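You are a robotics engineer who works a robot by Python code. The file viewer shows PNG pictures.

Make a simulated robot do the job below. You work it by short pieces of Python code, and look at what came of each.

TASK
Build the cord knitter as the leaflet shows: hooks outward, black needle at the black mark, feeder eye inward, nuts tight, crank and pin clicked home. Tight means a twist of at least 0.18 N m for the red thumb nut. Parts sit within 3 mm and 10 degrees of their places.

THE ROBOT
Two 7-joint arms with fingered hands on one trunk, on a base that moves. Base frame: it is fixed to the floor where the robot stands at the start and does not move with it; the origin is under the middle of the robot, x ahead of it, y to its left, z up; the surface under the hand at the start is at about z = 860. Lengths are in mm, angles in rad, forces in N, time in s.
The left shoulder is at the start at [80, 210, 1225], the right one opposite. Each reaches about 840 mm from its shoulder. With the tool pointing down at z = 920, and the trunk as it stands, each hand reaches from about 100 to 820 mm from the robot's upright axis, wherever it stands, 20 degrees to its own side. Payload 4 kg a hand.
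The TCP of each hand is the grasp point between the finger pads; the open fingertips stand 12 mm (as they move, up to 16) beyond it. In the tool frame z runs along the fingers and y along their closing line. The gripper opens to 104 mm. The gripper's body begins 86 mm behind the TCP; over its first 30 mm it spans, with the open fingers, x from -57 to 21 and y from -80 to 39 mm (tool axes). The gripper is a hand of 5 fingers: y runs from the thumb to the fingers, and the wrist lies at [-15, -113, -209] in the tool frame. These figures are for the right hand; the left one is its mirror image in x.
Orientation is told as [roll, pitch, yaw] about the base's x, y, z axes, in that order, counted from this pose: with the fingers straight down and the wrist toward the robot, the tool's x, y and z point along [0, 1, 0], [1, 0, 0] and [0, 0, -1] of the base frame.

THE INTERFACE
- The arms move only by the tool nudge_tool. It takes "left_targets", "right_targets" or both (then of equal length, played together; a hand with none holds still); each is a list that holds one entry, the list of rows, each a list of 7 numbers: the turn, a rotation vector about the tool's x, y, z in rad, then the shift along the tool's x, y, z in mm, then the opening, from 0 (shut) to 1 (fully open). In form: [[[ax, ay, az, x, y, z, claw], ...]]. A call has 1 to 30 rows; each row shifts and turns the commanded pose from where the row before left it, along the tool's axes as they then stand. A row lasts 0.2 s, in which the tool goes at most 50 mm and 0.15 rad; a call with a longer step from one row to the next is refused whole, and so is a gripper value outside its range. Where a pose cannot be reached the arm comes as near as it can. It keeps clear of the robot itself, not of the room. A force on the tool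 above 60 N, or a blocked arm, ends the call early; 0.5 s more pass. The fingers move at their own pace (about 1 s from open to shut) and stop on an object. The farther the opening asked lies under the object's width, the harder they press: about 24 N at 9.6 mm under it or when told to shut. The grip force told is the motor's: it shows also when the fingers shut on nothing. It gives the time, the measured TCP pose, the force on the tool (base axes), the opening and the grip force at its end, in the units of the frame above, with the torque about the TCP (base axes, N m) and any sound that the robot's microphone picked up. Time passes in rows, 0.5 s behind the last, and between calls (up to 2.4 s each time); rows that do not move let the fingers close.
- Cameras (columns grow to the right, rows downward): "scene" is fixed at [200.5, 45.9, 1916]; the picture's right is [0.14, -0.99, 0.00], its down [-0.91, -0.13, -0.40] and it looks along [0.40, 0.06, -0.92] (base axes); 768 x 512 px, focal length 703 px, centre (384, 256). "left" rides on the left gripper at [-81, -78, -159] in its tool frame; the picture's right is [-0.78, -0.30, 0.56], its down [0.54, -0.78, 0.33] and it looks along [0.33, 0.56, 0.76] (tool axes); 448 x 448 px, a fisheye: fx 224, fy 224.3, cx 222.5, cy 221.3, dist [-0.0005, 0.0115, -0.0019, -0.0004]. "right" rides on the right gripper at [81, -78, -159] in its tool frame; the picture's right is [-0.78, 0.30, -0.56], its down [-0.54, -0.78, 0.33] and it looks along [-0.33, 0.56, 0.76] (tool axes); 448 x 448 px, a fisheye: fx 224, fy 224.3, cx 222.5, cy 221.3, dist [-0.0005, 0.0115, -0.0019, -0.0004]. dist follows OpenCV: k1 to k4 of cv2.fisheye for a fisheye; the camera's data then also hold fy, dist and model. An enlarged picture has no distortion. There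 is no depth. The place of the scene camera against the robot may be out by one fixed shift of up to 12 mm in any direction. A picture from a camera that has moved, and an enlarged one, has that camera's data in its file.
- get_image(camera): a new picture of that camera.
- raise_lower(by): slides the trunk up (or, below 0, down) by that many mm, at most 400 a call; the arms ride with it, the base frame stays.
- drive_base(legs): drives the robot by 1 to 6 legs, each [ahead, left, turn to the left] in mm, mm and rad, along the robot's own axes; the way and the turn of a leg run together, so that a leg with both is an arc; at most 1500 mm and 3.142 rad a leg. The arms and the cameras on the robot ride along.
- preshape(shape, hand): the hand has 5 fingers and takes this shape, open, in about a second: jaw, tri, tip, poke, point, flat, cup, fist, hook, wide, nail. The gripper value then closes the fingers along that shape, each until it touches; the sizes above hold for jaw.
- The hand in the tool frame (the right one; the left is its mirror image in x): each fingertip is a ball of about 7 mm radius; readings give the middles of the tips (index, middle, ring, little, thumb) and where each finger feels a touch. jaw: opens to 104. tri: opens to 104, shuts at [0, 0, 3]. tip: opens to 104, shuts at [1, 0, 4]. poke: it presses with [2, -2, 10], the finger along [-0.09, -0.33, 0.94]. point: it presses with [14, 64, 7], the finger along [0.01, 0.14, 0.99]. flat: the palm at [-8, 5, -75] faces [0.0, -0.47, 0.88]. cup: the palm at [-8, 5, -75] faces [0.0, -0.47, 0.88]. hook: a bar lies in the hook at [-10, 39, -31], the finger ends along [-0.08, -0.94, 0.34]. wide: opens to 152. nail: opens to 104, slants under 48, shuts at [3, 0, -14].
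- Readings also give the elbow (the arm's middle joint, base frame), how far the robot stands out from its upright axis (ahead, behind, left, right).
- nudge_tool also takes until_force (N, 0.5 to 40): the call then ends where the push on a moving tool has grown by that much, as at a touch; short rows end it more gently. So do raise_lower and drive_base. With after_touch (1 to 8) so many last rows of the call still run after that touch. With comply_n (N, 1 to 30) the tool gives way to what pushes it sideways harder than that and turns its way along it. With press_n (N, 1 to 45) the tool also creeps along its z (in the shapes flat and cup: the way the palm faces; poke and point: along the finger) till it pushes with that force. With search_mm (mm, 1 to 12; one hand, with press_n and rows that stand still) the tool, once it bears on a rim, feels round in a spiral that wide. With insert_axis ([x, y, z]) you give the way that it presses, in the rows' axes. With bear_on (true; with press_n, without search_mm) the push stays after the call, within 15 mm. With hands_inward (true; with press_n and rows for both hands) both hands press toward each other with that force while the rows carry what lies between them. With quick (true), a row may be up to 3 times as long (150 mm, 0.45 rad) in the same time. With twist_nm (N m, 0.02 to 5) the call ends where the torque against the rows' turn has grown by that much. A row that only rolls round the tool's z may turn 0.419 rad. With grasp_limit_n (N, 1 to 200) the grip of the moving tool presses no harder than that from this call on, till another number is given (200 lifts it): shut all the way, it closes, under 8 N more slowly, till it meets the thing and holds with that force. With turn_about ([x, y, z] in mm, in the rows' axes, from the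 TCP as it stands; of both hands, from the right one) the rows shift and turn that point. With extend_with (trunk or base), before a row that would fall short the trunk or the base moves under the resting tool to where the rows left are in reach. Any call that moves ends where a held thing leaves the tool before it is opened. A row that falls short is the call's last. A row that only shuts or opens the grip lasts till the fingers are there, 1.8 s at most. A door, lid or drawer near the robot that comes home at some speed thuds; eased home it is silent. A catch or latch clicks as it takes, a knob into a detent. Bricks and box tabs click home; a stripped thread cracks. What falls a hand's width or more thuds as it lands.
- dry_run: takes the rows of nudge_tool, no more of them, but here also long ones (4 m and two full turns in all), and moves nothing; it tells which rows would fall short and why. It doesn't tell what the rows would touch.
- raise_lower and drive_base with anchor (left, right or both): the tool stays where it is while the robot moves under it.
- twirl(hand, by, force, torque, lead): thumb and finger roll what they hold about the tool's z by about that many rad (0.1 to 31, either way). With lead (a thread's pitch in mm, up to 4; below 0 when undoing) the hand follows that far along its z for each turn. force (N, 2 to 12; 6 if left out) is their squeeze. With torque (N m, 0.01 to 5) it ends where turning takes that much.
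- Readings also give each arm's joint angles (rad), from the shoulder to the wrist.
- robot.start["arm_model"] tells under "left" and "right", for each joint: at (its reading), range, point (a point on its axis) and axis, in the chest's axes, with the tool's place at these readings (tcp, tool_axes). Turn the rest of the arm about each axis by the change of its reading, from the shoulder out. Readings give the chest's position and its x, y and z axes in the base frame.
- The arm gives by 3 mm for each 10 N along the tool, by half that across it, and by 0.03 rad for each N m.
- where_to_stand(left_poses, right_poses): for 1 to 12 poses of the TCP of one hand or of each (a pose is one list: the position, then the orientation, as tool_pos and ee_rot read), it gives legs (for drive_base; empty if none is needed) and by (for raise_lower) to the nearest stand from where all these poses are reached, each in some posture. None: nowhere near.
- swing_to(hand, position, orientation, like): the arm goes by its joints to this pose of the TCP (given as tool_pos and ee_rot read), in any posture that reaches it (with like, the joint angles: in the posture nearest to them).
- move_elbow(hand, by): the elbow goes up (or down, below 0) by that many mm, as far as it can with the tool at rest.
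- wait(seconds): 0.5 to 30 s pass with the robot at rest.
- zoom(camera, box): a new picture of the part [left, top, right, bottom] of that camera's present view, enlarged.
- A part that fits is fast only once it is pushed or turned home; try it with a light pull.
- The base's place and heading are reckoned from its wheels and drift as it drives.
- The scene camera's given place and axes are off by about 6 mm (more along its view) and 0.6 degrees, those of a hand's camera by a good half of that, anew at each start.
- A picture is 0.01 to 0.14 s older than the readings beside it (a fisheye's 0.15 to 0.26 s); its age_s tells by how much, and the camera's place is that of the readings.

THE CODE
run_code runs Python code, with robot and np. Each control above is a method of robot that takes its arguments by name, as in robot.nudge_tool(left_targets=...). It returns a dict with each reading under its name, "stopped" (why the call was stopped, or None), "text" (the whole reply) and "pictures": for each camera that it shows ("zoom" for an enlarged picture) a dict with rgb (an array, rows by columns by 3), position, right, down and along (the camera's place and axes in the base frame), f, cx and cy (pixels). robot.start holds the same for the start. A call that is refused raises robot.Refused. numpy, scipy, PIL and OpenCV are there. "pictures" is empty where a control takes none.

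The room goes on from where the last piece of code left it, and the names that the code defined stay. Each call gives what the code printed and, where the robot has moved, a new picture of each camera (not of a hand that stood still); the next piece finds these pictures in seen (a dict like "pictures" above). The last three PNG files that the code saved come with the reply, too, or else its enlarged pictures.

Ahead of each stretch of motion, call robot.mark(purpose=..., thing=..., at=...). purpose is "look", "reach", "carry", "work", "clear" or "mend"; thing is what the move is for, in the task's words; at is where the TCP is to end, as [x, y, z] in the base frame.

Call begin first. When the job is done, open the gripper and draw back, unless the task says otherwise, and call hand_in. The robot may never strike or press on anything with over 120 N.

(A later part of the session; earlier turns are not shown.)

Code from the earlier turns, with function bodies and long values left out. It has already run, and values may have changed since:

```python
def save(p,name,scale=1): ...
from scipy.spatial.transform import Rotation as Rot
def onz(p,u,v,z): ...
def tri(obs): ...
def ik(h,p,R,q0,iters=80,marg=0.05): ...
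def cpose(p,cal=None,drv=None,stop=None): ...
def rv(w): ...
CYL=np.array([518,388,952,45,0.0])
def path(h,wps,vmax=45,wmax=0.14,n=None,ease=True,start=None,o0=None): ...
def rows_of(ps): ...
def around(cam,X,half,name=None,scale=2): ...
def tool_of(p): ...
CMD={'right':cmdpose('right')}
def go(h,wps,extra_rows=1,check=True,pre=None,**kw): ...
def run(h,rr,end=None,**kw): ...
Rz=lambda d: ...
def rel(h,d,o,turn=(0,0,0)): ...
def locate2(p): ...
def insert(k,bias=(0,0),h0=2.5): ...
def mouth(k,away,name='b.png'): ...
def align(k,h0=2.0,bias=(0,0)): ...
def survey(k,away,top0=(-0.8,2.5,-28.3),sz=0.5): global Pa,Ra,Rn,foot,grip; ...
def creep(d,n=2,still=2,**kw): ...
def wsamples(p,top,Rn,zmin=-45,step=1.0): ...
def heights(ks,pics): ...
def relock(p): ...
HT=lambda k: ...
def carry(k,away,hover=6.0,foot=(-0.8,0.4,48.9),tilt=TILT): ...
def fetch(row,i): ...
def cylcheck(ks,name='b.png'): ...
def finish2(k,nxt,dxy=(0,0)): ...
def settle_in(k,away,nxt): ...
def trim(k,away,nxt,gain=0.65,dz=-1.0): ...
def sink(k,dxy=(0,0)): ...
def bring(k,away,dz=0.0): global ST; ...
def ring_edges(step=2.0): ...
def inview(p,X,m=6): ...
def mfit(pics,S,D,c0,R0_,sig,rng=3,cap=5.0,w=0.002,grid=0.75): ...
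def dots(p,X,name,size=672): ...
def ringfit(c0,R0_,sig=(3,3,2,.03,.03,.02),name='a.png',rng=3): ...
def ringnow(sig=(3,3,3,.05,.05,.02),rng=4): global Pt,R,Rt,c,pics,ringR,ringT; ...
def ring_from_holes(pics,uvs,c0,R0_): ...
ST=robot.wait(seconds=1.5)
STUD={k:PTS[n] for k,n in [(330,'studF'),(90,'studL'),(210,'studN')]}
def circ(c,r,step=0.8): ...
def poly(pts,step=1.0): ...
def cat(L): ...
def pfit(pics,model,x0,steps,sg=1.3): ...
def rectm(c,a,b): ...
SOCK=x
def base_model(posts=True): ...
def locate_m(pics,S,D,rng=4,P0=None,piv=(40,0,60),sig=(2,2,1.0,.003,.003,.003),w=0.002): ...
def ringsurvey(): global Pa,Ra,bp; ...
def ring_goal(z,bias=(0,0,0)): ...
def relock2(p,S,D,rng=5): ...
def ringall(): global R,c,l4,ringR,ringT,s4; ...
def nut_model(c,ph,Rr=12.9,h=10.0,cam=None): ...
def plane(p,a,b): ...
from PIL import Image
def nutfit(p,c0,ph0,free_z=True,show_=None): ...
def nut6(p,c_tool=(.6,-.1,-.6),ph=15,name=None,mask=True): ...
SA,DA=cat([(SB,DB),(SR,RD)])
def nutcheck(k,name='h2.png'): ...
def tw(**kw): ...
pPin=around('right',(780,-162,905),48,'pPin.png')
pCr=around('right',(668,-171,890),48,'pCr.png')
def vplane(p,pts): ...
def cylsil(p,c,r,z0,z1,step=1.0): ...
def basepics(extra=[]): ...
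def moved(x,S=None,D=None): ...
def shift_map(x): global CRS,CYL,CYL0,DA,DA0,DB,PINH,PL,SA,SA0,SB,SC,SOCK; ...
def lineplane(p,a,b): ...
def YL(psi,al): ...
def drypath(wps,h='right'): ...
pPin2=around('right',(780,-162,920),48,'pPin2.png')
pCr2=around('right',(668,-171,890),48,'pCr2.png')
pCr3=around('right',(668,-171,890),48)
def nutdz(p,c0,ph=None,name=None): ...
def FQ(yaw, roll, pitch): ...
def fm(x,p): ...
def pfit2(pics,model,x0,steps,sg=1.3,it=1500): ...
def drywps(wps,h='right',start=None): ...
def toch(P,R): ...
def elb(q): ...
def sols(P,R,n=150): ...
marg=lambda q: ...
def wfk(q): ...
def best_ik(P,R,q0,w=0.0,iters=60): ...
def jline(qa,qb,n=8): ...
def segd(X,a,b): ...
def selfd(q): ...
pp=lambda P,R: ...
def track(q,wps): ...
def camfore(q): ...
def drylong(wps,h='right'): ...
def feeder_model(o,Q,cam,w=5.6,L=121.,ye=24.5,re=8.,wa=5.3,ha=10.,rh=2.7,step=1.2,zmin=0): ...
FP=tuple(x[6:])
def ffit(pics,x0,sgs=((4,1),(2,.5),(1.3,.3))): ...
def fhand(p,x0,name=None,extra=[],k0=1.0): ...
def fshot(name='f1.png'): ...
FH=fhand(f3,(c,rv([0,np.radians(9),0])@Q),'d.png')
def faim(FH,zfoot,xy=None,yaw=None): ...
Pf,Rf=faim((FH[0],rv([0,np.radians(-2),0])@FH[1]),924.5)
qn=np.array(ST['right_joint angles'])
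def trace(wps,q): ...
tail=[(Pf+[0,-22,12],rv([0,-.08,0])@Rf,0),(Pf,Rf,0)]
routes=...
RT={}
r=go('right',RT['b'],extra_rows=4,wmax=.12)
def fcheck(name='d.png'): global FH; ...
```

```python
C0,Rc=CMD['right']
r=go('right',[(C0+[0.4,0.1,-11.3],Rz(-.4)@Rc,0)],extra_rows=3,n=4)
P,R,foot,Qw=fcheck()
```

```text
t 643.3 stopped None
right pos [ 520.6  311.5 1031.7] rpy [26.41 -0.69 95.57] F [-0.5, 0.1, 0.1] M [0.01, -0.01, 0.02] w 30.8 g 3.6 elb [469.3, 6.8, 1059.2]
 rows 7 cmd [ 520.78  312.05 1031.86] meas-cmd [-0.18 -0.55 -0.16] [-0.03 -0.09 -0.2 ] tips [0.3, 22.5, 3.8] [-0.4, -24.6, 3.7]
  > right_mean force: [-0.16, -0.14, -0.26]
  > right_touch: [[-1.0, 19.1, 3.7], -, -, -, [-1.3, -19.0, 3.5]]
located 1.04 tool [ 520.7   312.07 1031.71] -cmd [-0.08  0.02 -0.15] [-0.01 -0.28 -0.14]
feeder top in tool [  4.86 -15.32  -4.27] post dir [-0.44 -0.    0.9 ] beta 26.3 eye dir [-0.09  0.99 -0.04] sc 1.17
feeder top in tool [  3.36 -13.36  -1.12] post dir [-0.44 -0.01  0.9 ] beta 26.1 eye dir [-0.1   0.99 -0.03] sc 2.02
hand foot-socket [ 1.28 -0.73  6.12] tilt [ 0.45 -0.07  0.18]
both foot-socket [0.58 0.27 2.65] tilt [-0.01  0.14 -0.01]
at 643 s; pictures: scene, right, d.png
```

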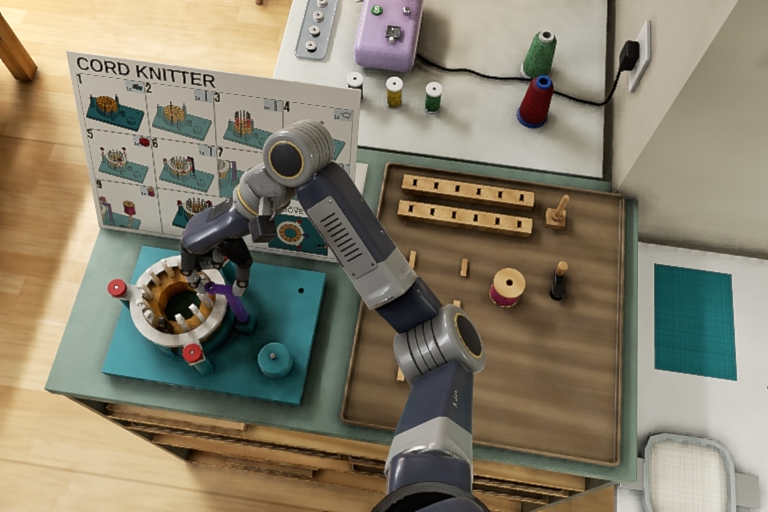

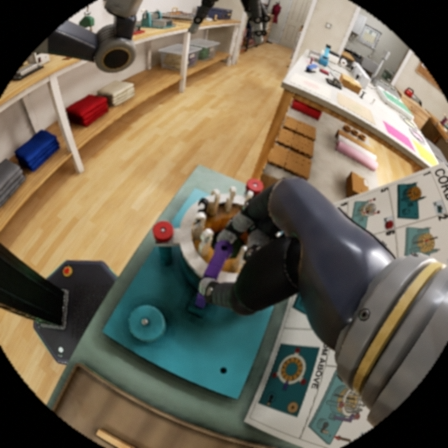

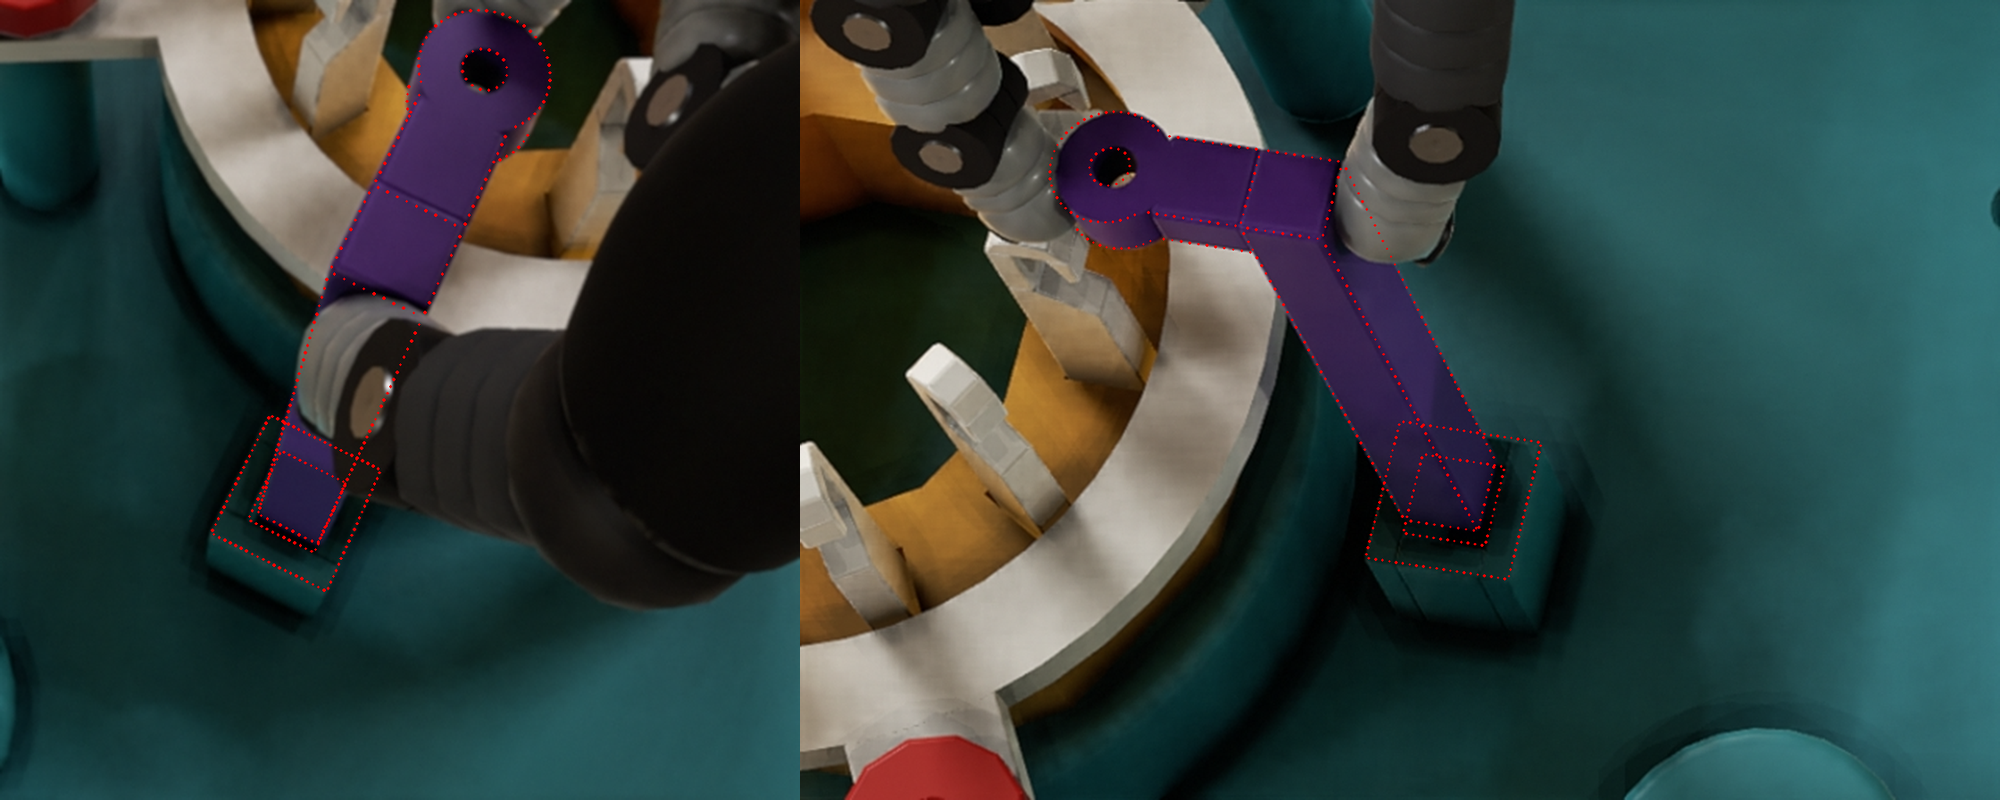

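```python
rows=[rel('right',(-.2,-.08,-.9),0)]*2+[rel('right',(0,0,-.9),0)]*2+[rel('right',(0,0,-1.4),0)]*6+[rel('right',(0,0,0),0)]*2
r=run('right',rows,until_force=1.8)
P,R,foot,Qw=fcheck()
print('index',P+R@np.array(r['right_fingertips'][0]))
```

```text
t 645.9 stopped None
right pos [ 520.1  313.8 1020.8] rpy [26.47 -0.69 95.68] F [0.0, 0.9, -0.2] M [0.0, 0.0, 0.02] w 30.8 g 3.6 elb [464.3, 6.0, 1051.4]
 rows 12 cmd [ 520.2  312.2 1019.6] meas-cmd [-0.1  1.6  1.2] [-0.03 -0.05 -0.07] tips [0.3, 22.5, 3.8] [-0.4, -24.6, 3.7]
  > right_mean force: [-0.2, 0.21, -0.32]
  > right_touch: [[-0.7, 18.7, 4.2], -, -, -, [-0.5, -18.9, 3.3]]
located 1.01 tool [ 520.62  312.76 1020.04] -cmd [0.42 0.56 0.44] [-0.03 -0.12 -0.02]
feeder top in tool [  4.32 -14.64  -2.84] post dir [-0.44  0.01  0.9 ] beta 25.9 eye dir [-0.09  0.99 -0.06] sc 1.11
feeder top in tool [  3.27 -13.22  -0.58] post dir [-0.44 -0.01  0.9 ] beta 26.0 eye dir [-0.1   0.99 -0.03] sc 1.93
hand foot-socket [-0.51  2.22 -7.02] tilt [ 1.21  0.65 -0.01]
both foot-socket [-0.22  0.71 -9.52] tilt [-0.19  0.42 -0.04]
index [ 516.41  334.99 1017.04]
at 646 s; pictures: scene, right, d.png
```

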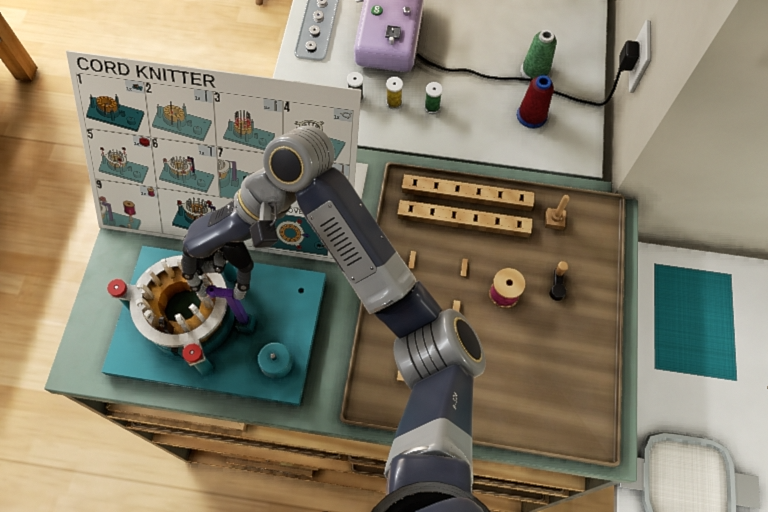

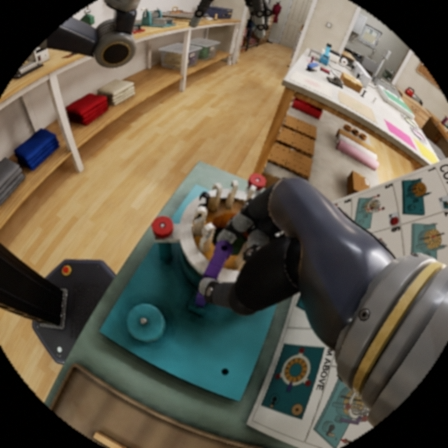

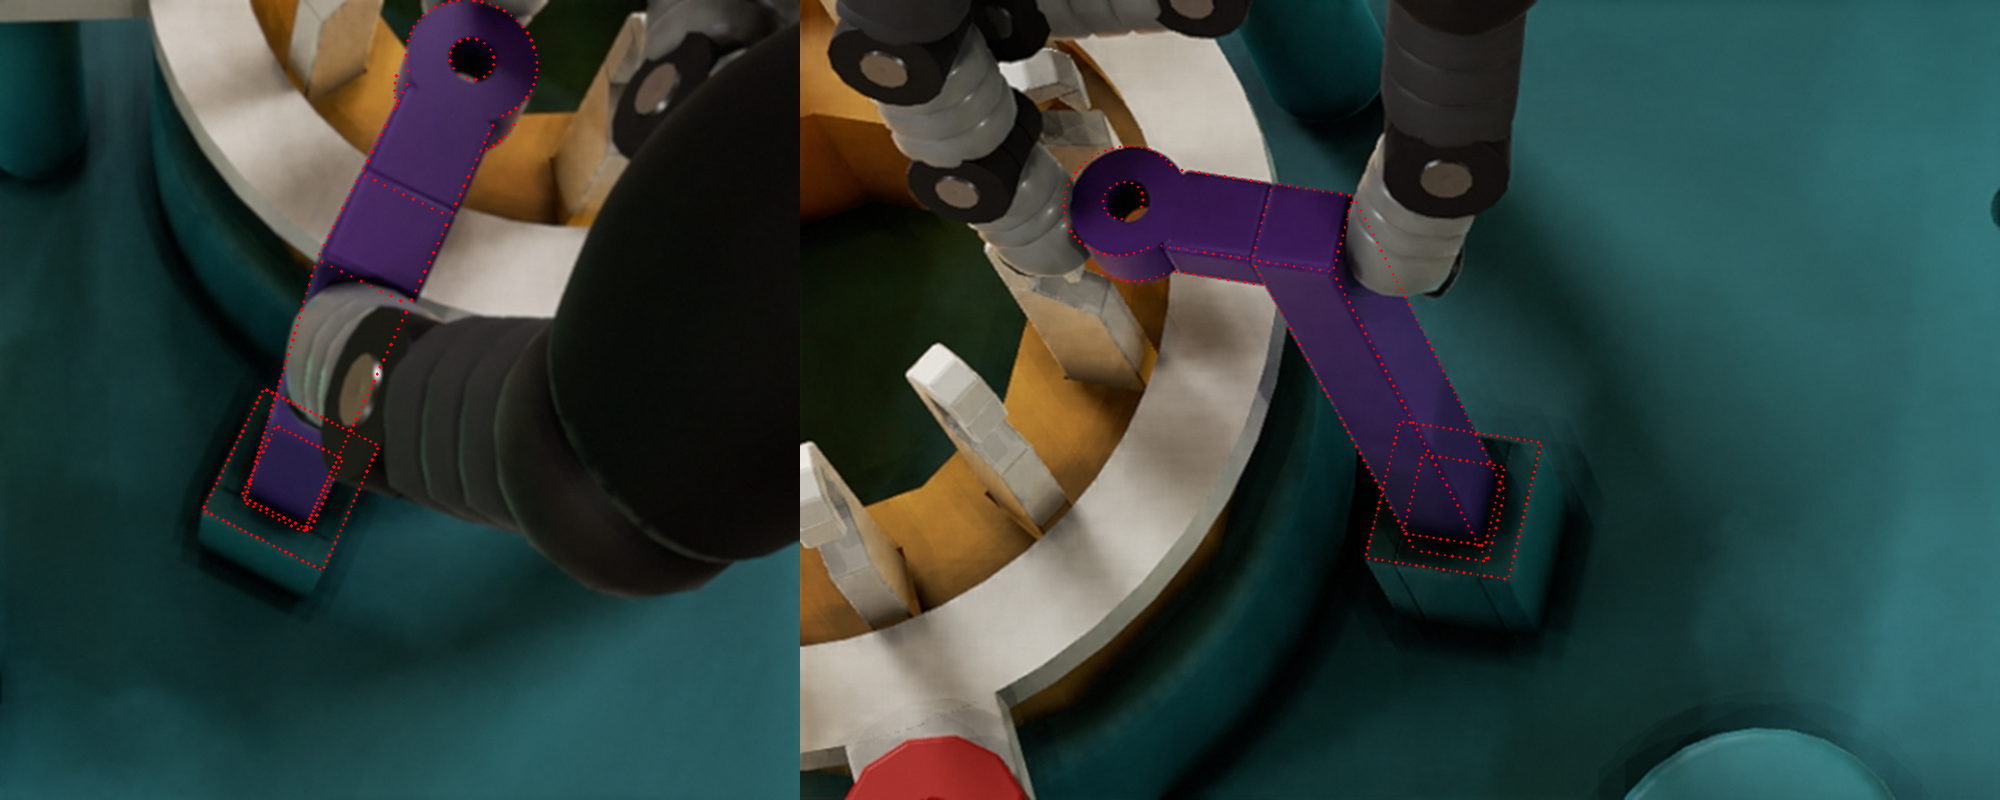

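```python
C0,Rc=CMD['right']; d=np.array([-.3,-1.5,-.5])
r=run('right',[rel('right',d,0),rel('right',(0,0,0),0)]+[rel('right',(0,0,0),.41)]*4,end=(C0+d,Rc))
s5=around('scene',np.r_[SOCK[:2],955],40,'s4.png',2); f5=fshot()
def fworld(pics,z0,name='d.png'):
    def mod(y,pp): return feeder_model(np.r_[SOCK[:2],z0]+y[:3],rv(np.radians(y[3:]))@Rz(np.degrees(CYL[4])),cpose(pp)[0],*FP,zmin=35)
    y=np.zeros(6)
    for sg,k in ((6,1),(3,.7),(2,.5),(1.3,.3)): y,sc=pfit2(pics,mod,y,np.array([.5,.5,2,1,1,1])*k,sg)
    Q=rv(np.radians(y[3:])); print('foot z %.1f'%(z0+y[2]),'foot xy',y[:2],'tilt',y[3:],'top off',y[:2]+(Q[:,2]*FP[1])[:2],'sc %.2f'%sc)
    Image.fromarray(np.hstack([dots(pp,mod(y,pp)[0],None,800) for pp in pics])).save(name); return y
```

```text
t 648.4 stopped None
right pos [ 520.1  309.4 1019.6] rpy [26.47 -0.69 95.68] F [-0.8, 0.3, 0.9] M [0.04, -0.04, -0.04] w 44.9 g 0.0 elb [461.9, 4.3, 1049.8]
 rows 6 cmd [ 519.9  310.7 1019.1] meas-cmd [ 0.2 -1.3  0.5] [-0.03 -0.05 -0.07] tips [-0.2, 30.9, 2.4] [-0.3, -30.3, 3.1]
  > right_mean force: [-0.1, -0.26, 0.39]
  > right_touch: [[-5.4, 30.9, 10.9], -, -, -, -]
at 648 s; pictures: scene, right, s4.png, f1.png
```

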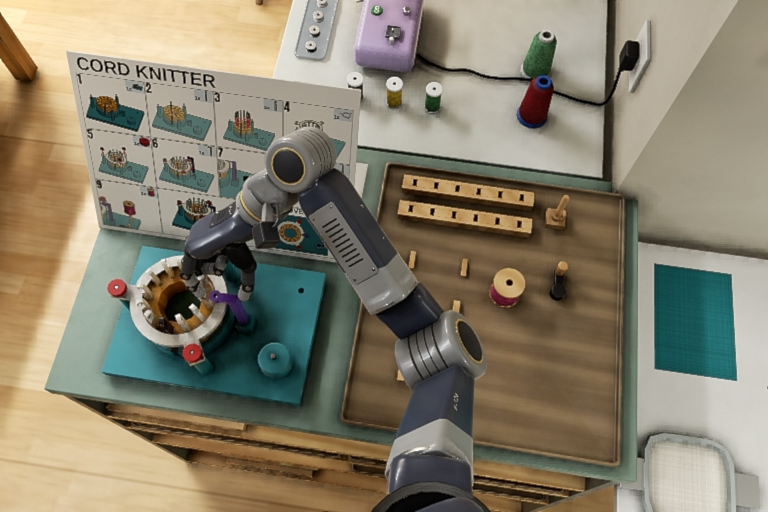

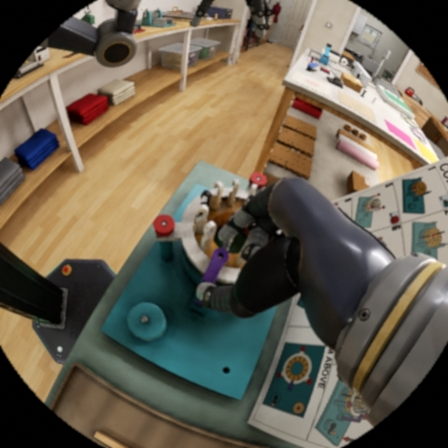

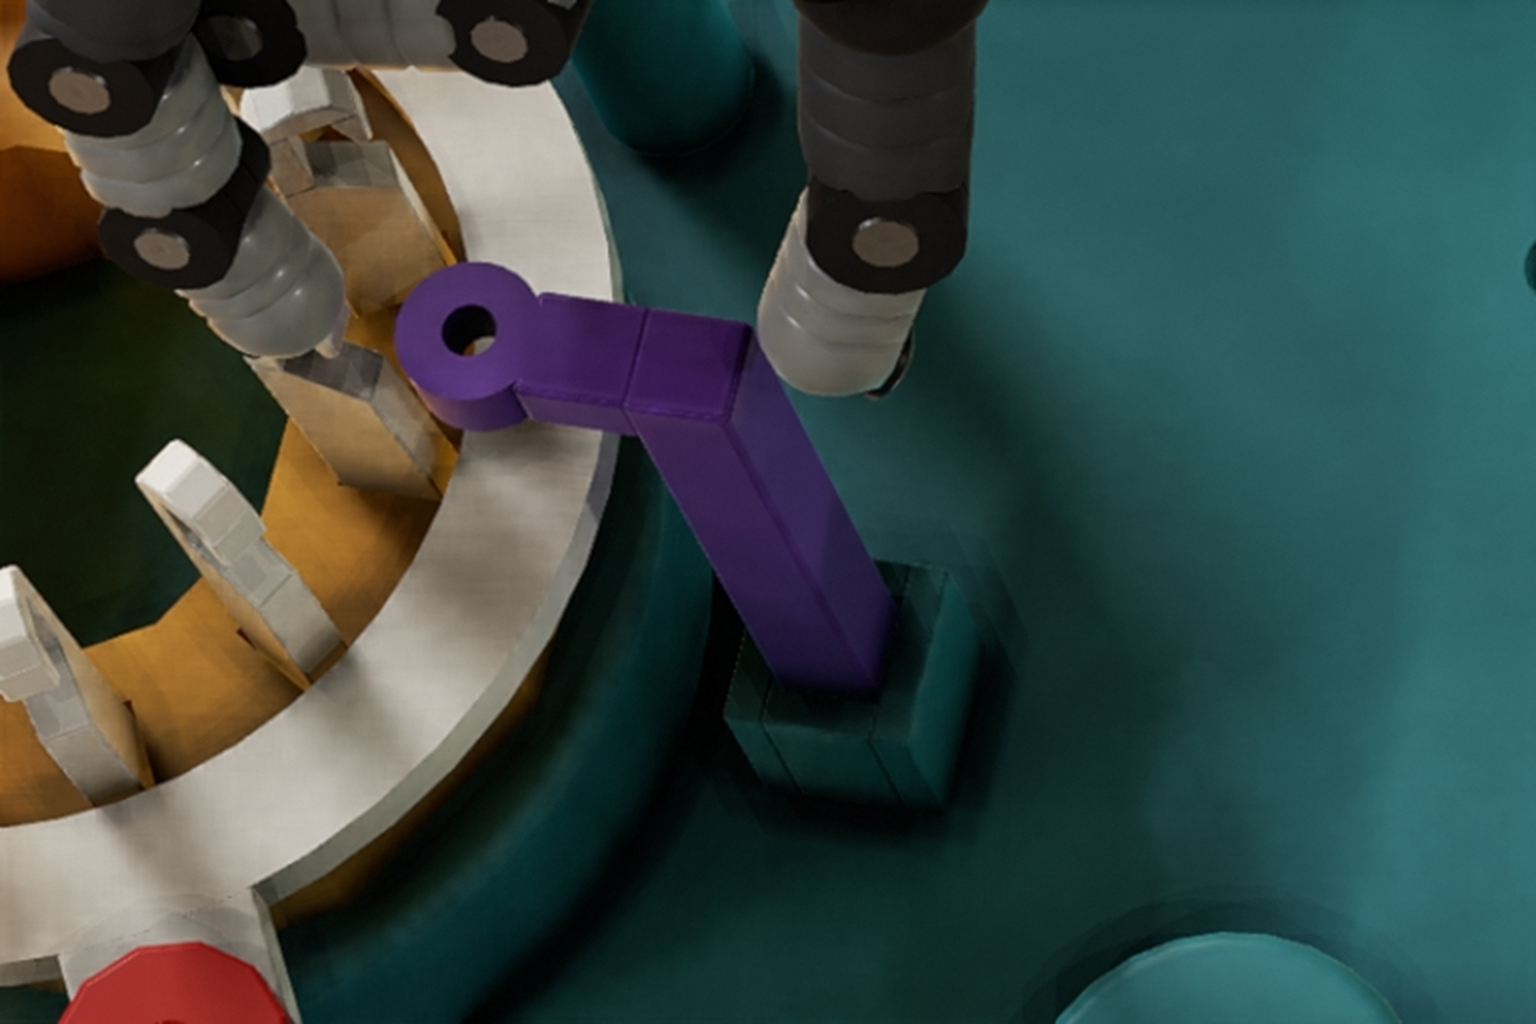

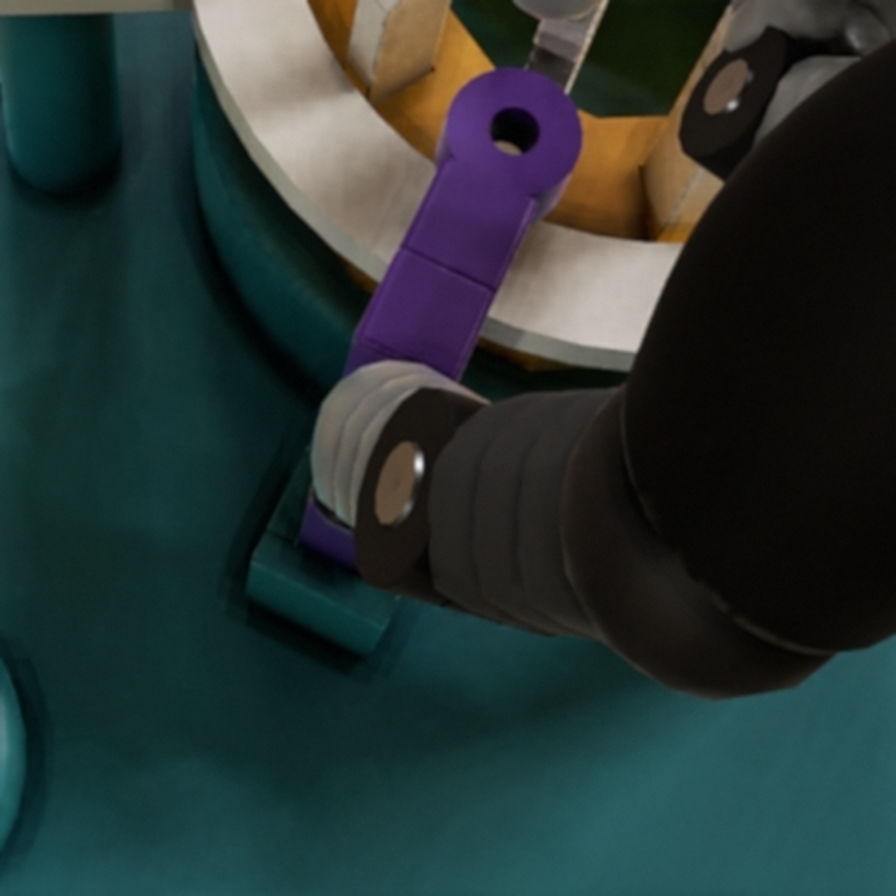

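```python
Pa,Ra=locate_m(basepics()+[f5],SA,DA)
y=fworld([f5,s5],881.)
```

```text
located 0.99 tool [ 519.93  310.39 1019.19] -cmd [ 0.03 -0.31  0.09] [-0.05 -0.16 -0.08]
foot z 882.4 foot xy [-1.23  0.11] tilt [0.38 0.4  0.05] top off [-0.39 -0.69] sc 2.00
at 648 s; pictures: d.png
```

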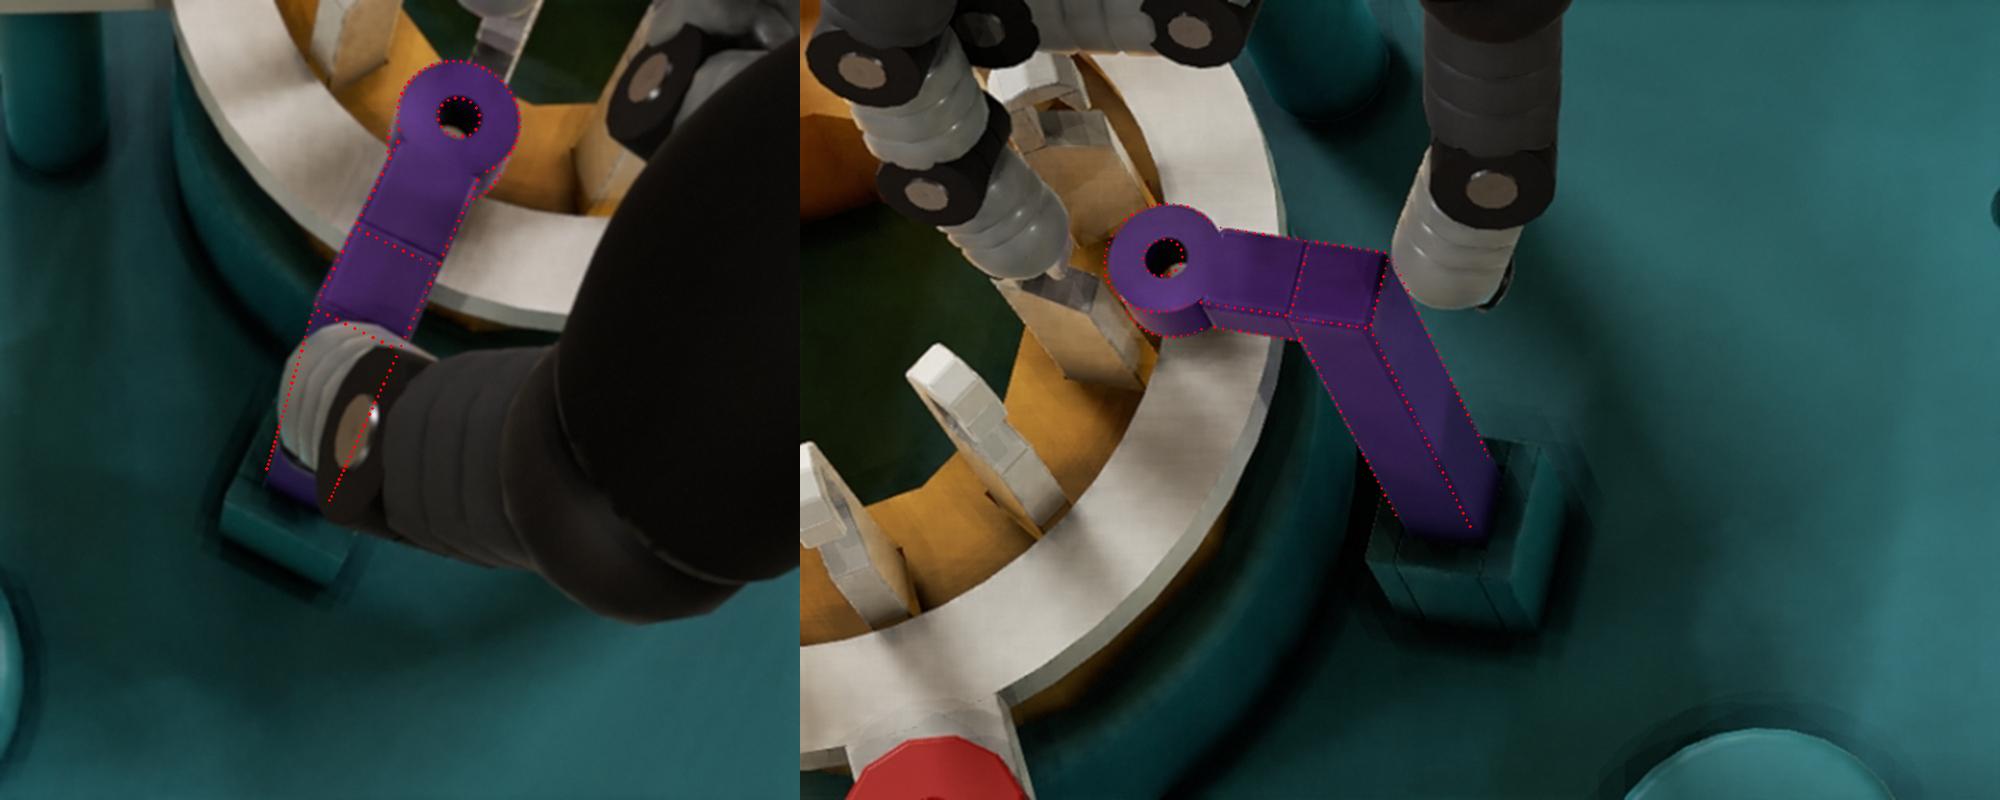

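```python
C0,Rc=CMD['right']
Pp=np.r_[SOCK[0]-.3,SOCK[1]+1.0,1003.4+7.5+4]-Rc@np.array([1.2,8.5,4.])
robot.mark(purpose='work',thing='feeder',at=[float(Pp[0]),float(Pp[1]),float(Pp[2]-5)])
r=go('right',[(C0+[0,-3,5],Rc,.36),(Pp+[0,0,2],Rc,.04),(Pp,Rc,.04)],extra_rows=1,n=6)
r=run('right',[rel('right',(0,0,-1.0),.04)]*12,until_force=4.0)
s5=around('scene',np.r_[SOCK[:2],955],40,'s4.png',2); f5=fshot(None)
Pa,Ra=locate_m(basepics()+[f5],SA,DA); print('index',Pa+Ra@np.array(r['right_fingertips'][0]))
y=fworld([f5,s5],881.)
```

```text
t 650.2 stopped None
right pos [ 522.   289.3 1017.7] rpy [26.41 -0.69 95.57] F [0.5, 0.2, 0.7] M [-0.04, 0.0, 0.01] w 4.8 g 0.1 elb [462.3, -4.7, 1043.8]
 rows 7 cmd [ 522.02  290.99 1017.84] meas-cmd [-0.02 -1.69 -0.14] [-0.02 -0.11 -0.19] tips [1.4, 7.4, 4.0] [0.3, -8.9, 2.6]
t 651.9 stopped stopped in row 6 (right hand): the force on the tool changed by as much as was asked; the commanded pose now lies on the row's line, as far along as the tool got
right pos [ 522.1  290.4 1015.6] rpy [26.36 -0.69 95.74] F [0.3, -0.5, 0.1] M [0.02, -0.03, -0.01] w 4.1 g 0.0 elb [462.3, -4.7, 1043.8]
 rows 12 cmd [ 521.85  290.85 1015.95] meas-cmd [ 0.25 -0.45 -0.35] [-0.01 -0.16 -0.02] tips [1.0, 9.4, 3.8] [-0.4, -9.5, 2.9]
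  > right_touch: [[-3.7, 10.3, 11.8], -, -, -, -]
  > stopped in row 6 (right hand): the force on the tool changed by as much as was asked; the commanded pose now lies on the row's line, as far along as the tool got
located 1.00 tool [ 522.79  290.69 1015.95] -cmd [ 0.94 -0.16  0.  ] [ 0.03 -0.11 -0.05]
index [ 519.28  299.82 1013.11]
foot z 880.6 foot xy [-0.26  0.93] tilt [ 0.46  0.02 -0.97] top off [-0.23 -0.03] sc 1.65
at 652 s; pictures: scene, right, s4.png, d.png
```

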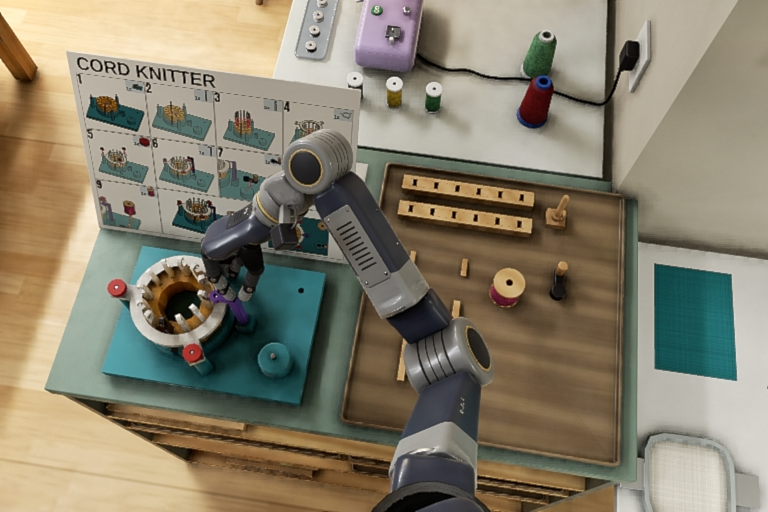

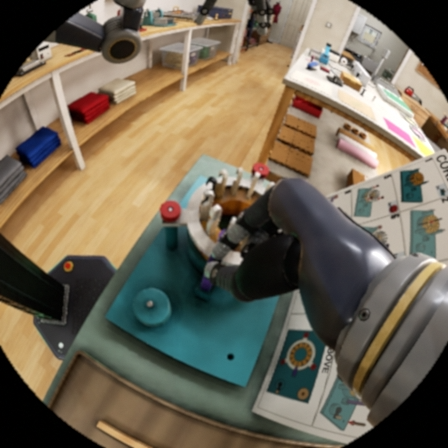

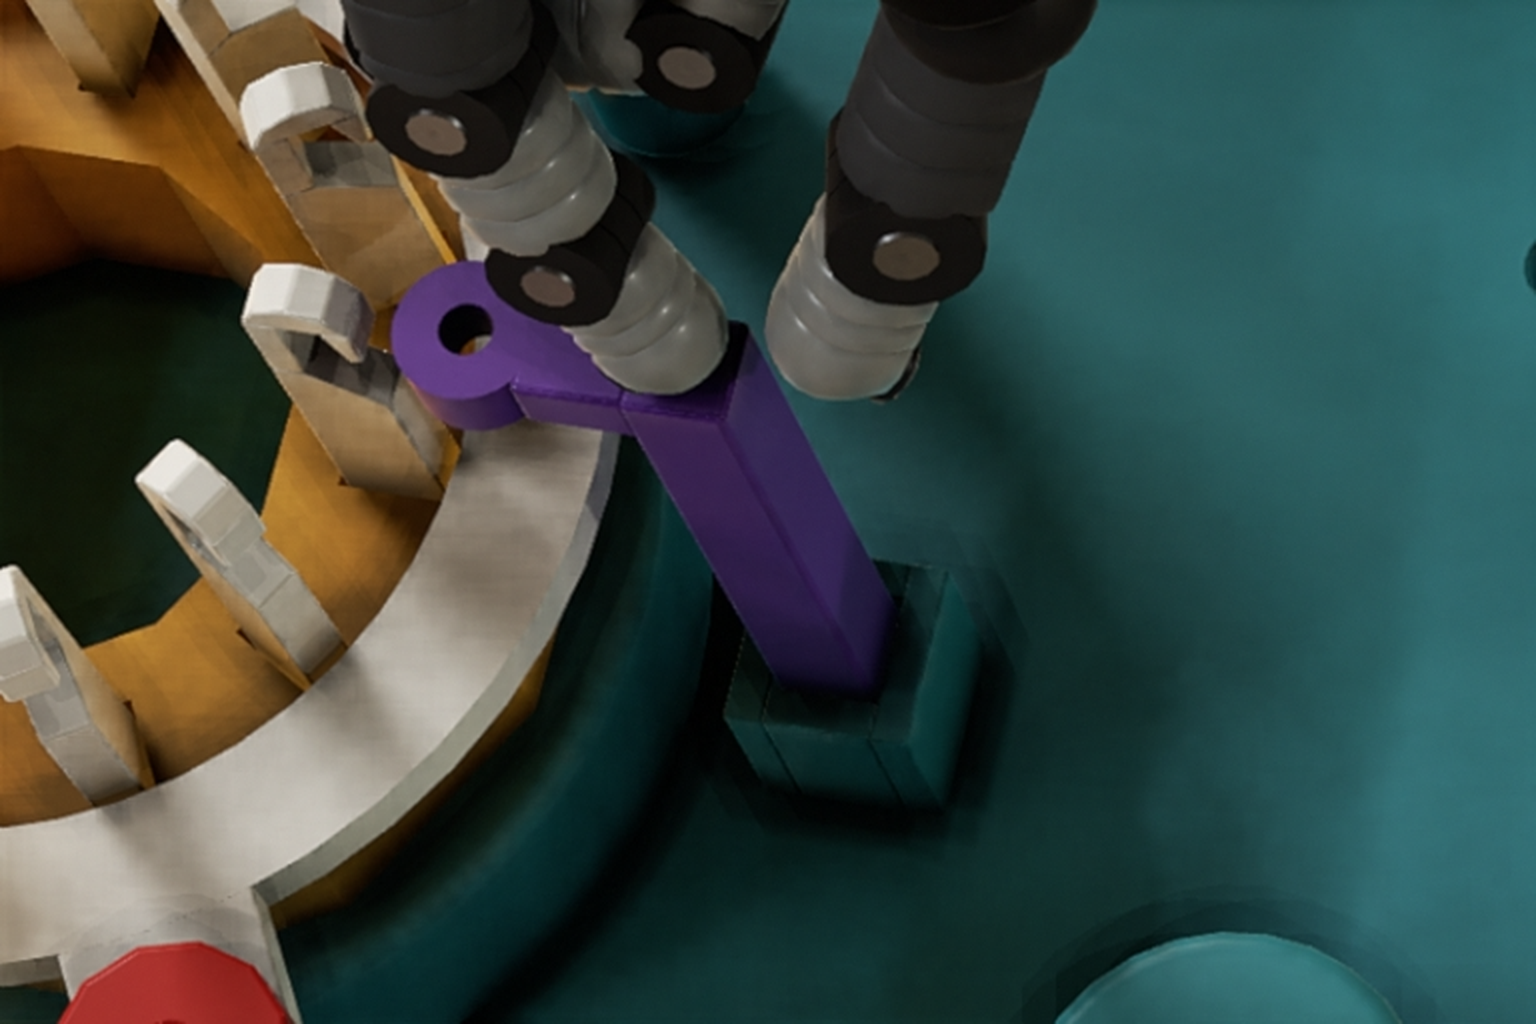

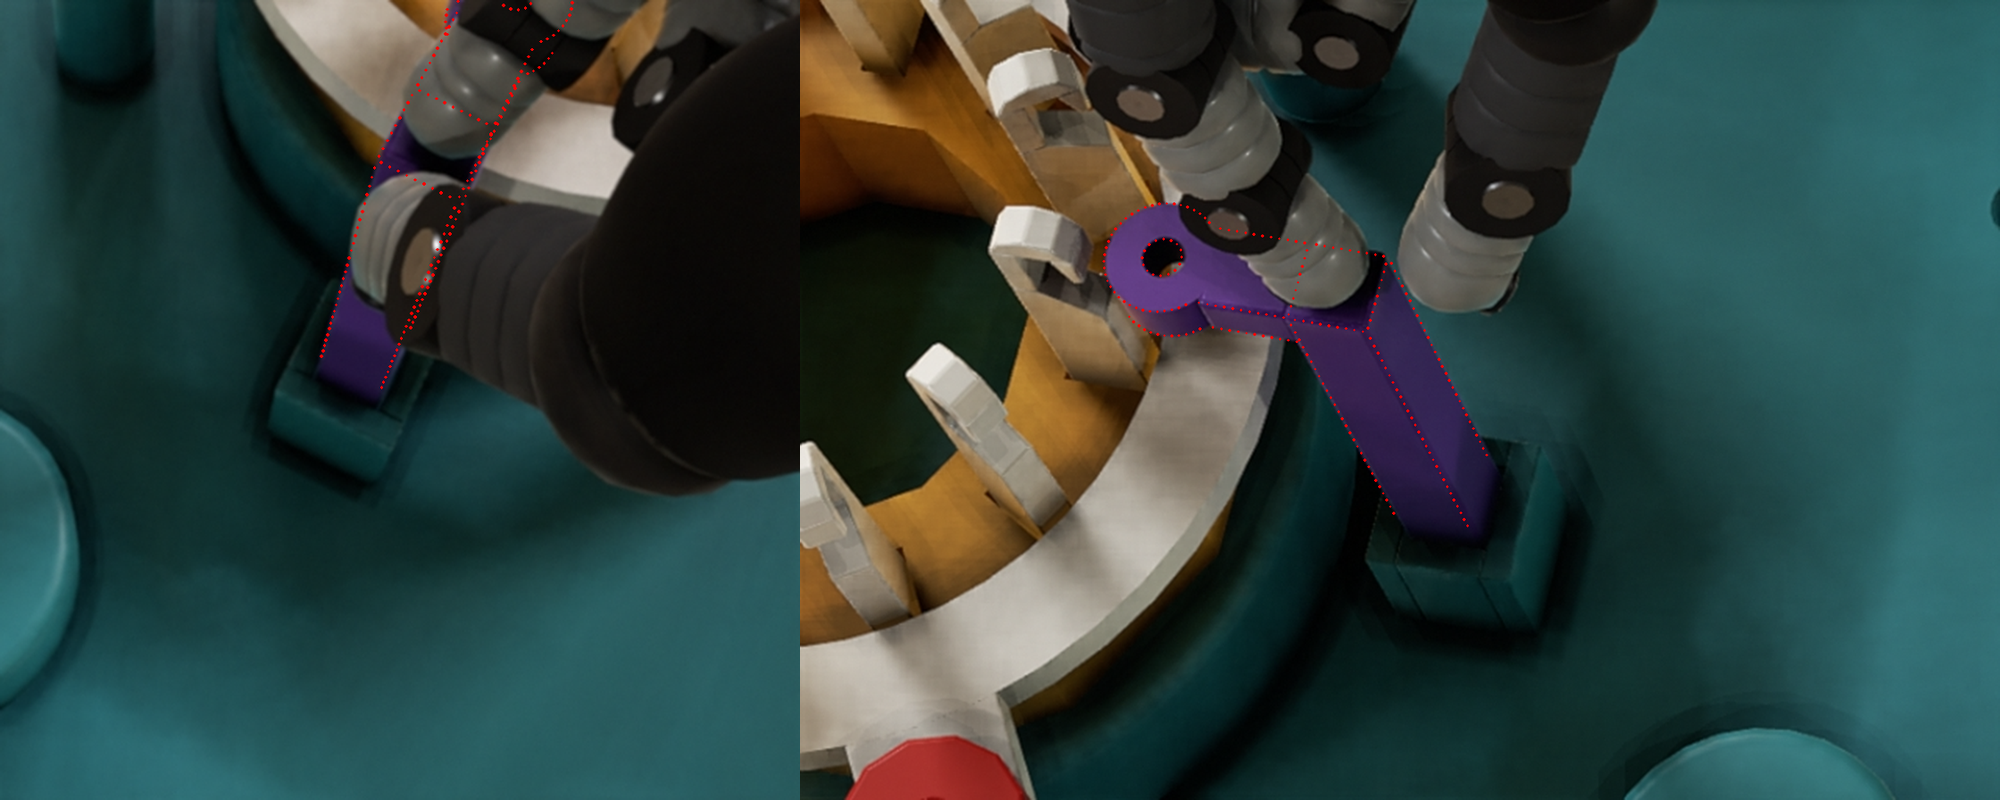

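```python
sCr=around('scene',(668,-171,890),20,'sCr.png',1); sPin=around('scene',(780,-162,905),26,'sPin.png',1)
save(pCr3,'pCr3.png',2)
print('knob',*tri([(pCr,675/2,249/2),(pCr2,828/2,553/2)]))
print('pin top',*tri([(pPin,701/2,217/2),(pPin2,778/2,468/2)]))
```

```text
knob [ 683.94 -171.85  901.35] [0.26 0.26]
pin top [ 782.81 -161.93  948.1 ] [0.02 0.02]
at 652 s; pictures: sCr.png, sPin.png, pCr3.png
```

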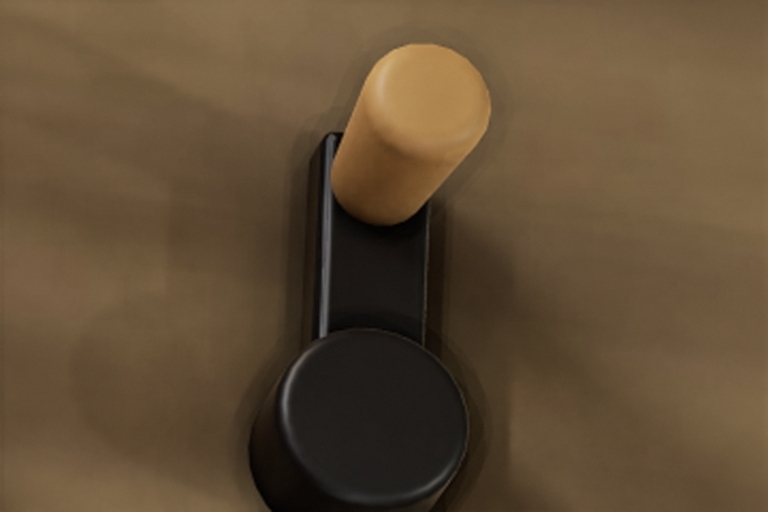

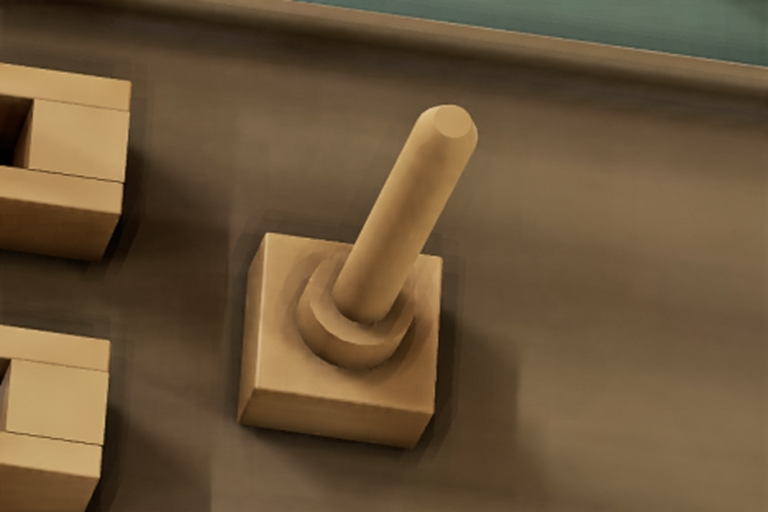

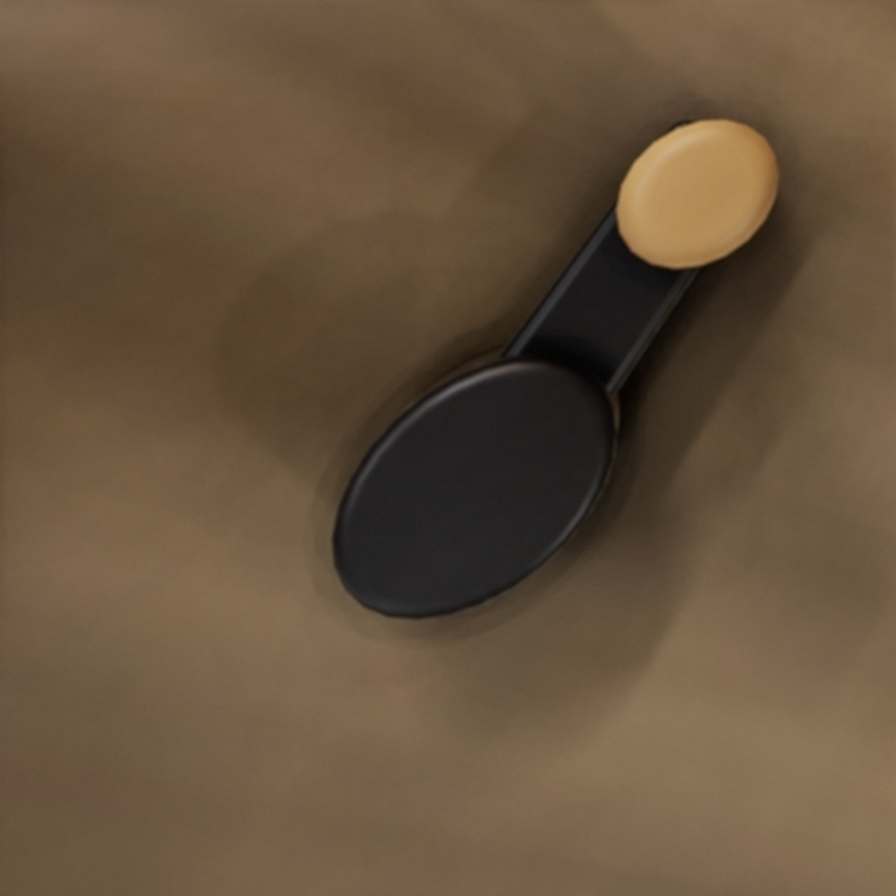

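```python
def cyl_vis(c,r,z0,z1,cam,r1=None,bottom=True,step=1.0):
    """upright cylinder seen from cam (same frame): top rim, side outlines, near half of the bottom rim"""
    r1=r if r1 is None else r1; out=[circ(np.r_[c[:2],z1],r1,step)]
    v=cam[:2]-np.array(c[:2]); dist=np.linalg.norm(v)
    if dist>r*1.3:
        a=np.arctan2(v[1],v[0]); b=np.arccos(r/dist); zs=np.arange(z0+.5,z1,step*1.3); rr=r+(r1-r)*(zs-z0)/(z1-z0)
        for s in (1,-1): out.append((np.c_[c[0]+rr*np.cos(a+s*b),c[1]+rr*np.sin(a+s*b),zs],np.tile([0,0,1.],(len(zs),1))))
        if bottom:
            S,D=circ(np.r_[c[:2],z0],r,step); m=((cam-S)[:,:2]*(S[:,:2]-c[:2])).sum(1)>0; out.append((S[m],D[m]))
    return cat(out)
def crank_model(o,Q,cam,rh=13.,hh=16.,dk=38.,rk=8.,hk=36.,wa=7.,ha=8.):
    c=Q.T@(cam-o); L=[cyl_vis(np.zeros(2),rh,0,hh-.5,c),cyl_vis(np.array([dk,0]),rk-1,ha,hk-1,c,r1=rk)]
    t=np.arange(rh+1,dk-6,1.)
    for s in (1,-1): L.append((np.c_[t,np.full(len(t),s*wa),np.full(len(t),ha)],np.tile([1.,0,0],(len(t),1))))
    S,D=cat(L); return o+S@Q.T,D@Q.T
sCr=around('scene',(662,-171,885),24)
cm=lambda x,p:crank_model(np.r_[x[:2],865.5],Rz(x[2]),cpose(p)[0],*x[3:])
hub=onz(pCr,403/2,553/2,881.5); print(hub)
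x=[hub[0],hub[1],-3,13,16,38,8,36,7,8]; st=np.array([1,1,2,.5,1,1,.5,1,.5,1])
for sg,k in ((6,1),(3,.7),(2,.5),(1.3,.3)): x,sc=pfit2([sCr,pCr,pCr2,pCr3],cm,x,st*k,sg); print(x,sc)
xC=x
Image.fromarray(np.vstack([np.hstack([dots(p,cm(x,p)[0],None,600)[:,-750:][:,:600] for p in (sCr,pCr)]),np.hstack([dots(p,cm(x,p)[0],None,600) for p in (pCr2,pCr3)])])).save('d.png')
```

```text
[ 649.76 -172.28  881.5 ]
[ 650.99 -174.      2.86   13.05   16.44   32.94    7.64   38.1     7.07   10.04] 1.8221672774277107
[ 650.88 -174.11    3.02   12.87   16.59   32.87    7.64   38.25    6.74   10.72] 2.5599464713338396
[ 650.74 -174.09    2.98   12.7    16.37   33.06    7.64   38.19    6.64   10.64] 3.0028466500459117
[ 650.76 -174.09    2.94   12.7    16.31   33.1     7.68   38.17    6.69   10.6 ] 3.3157549692484682
at 652 s; pictures: d.png
```

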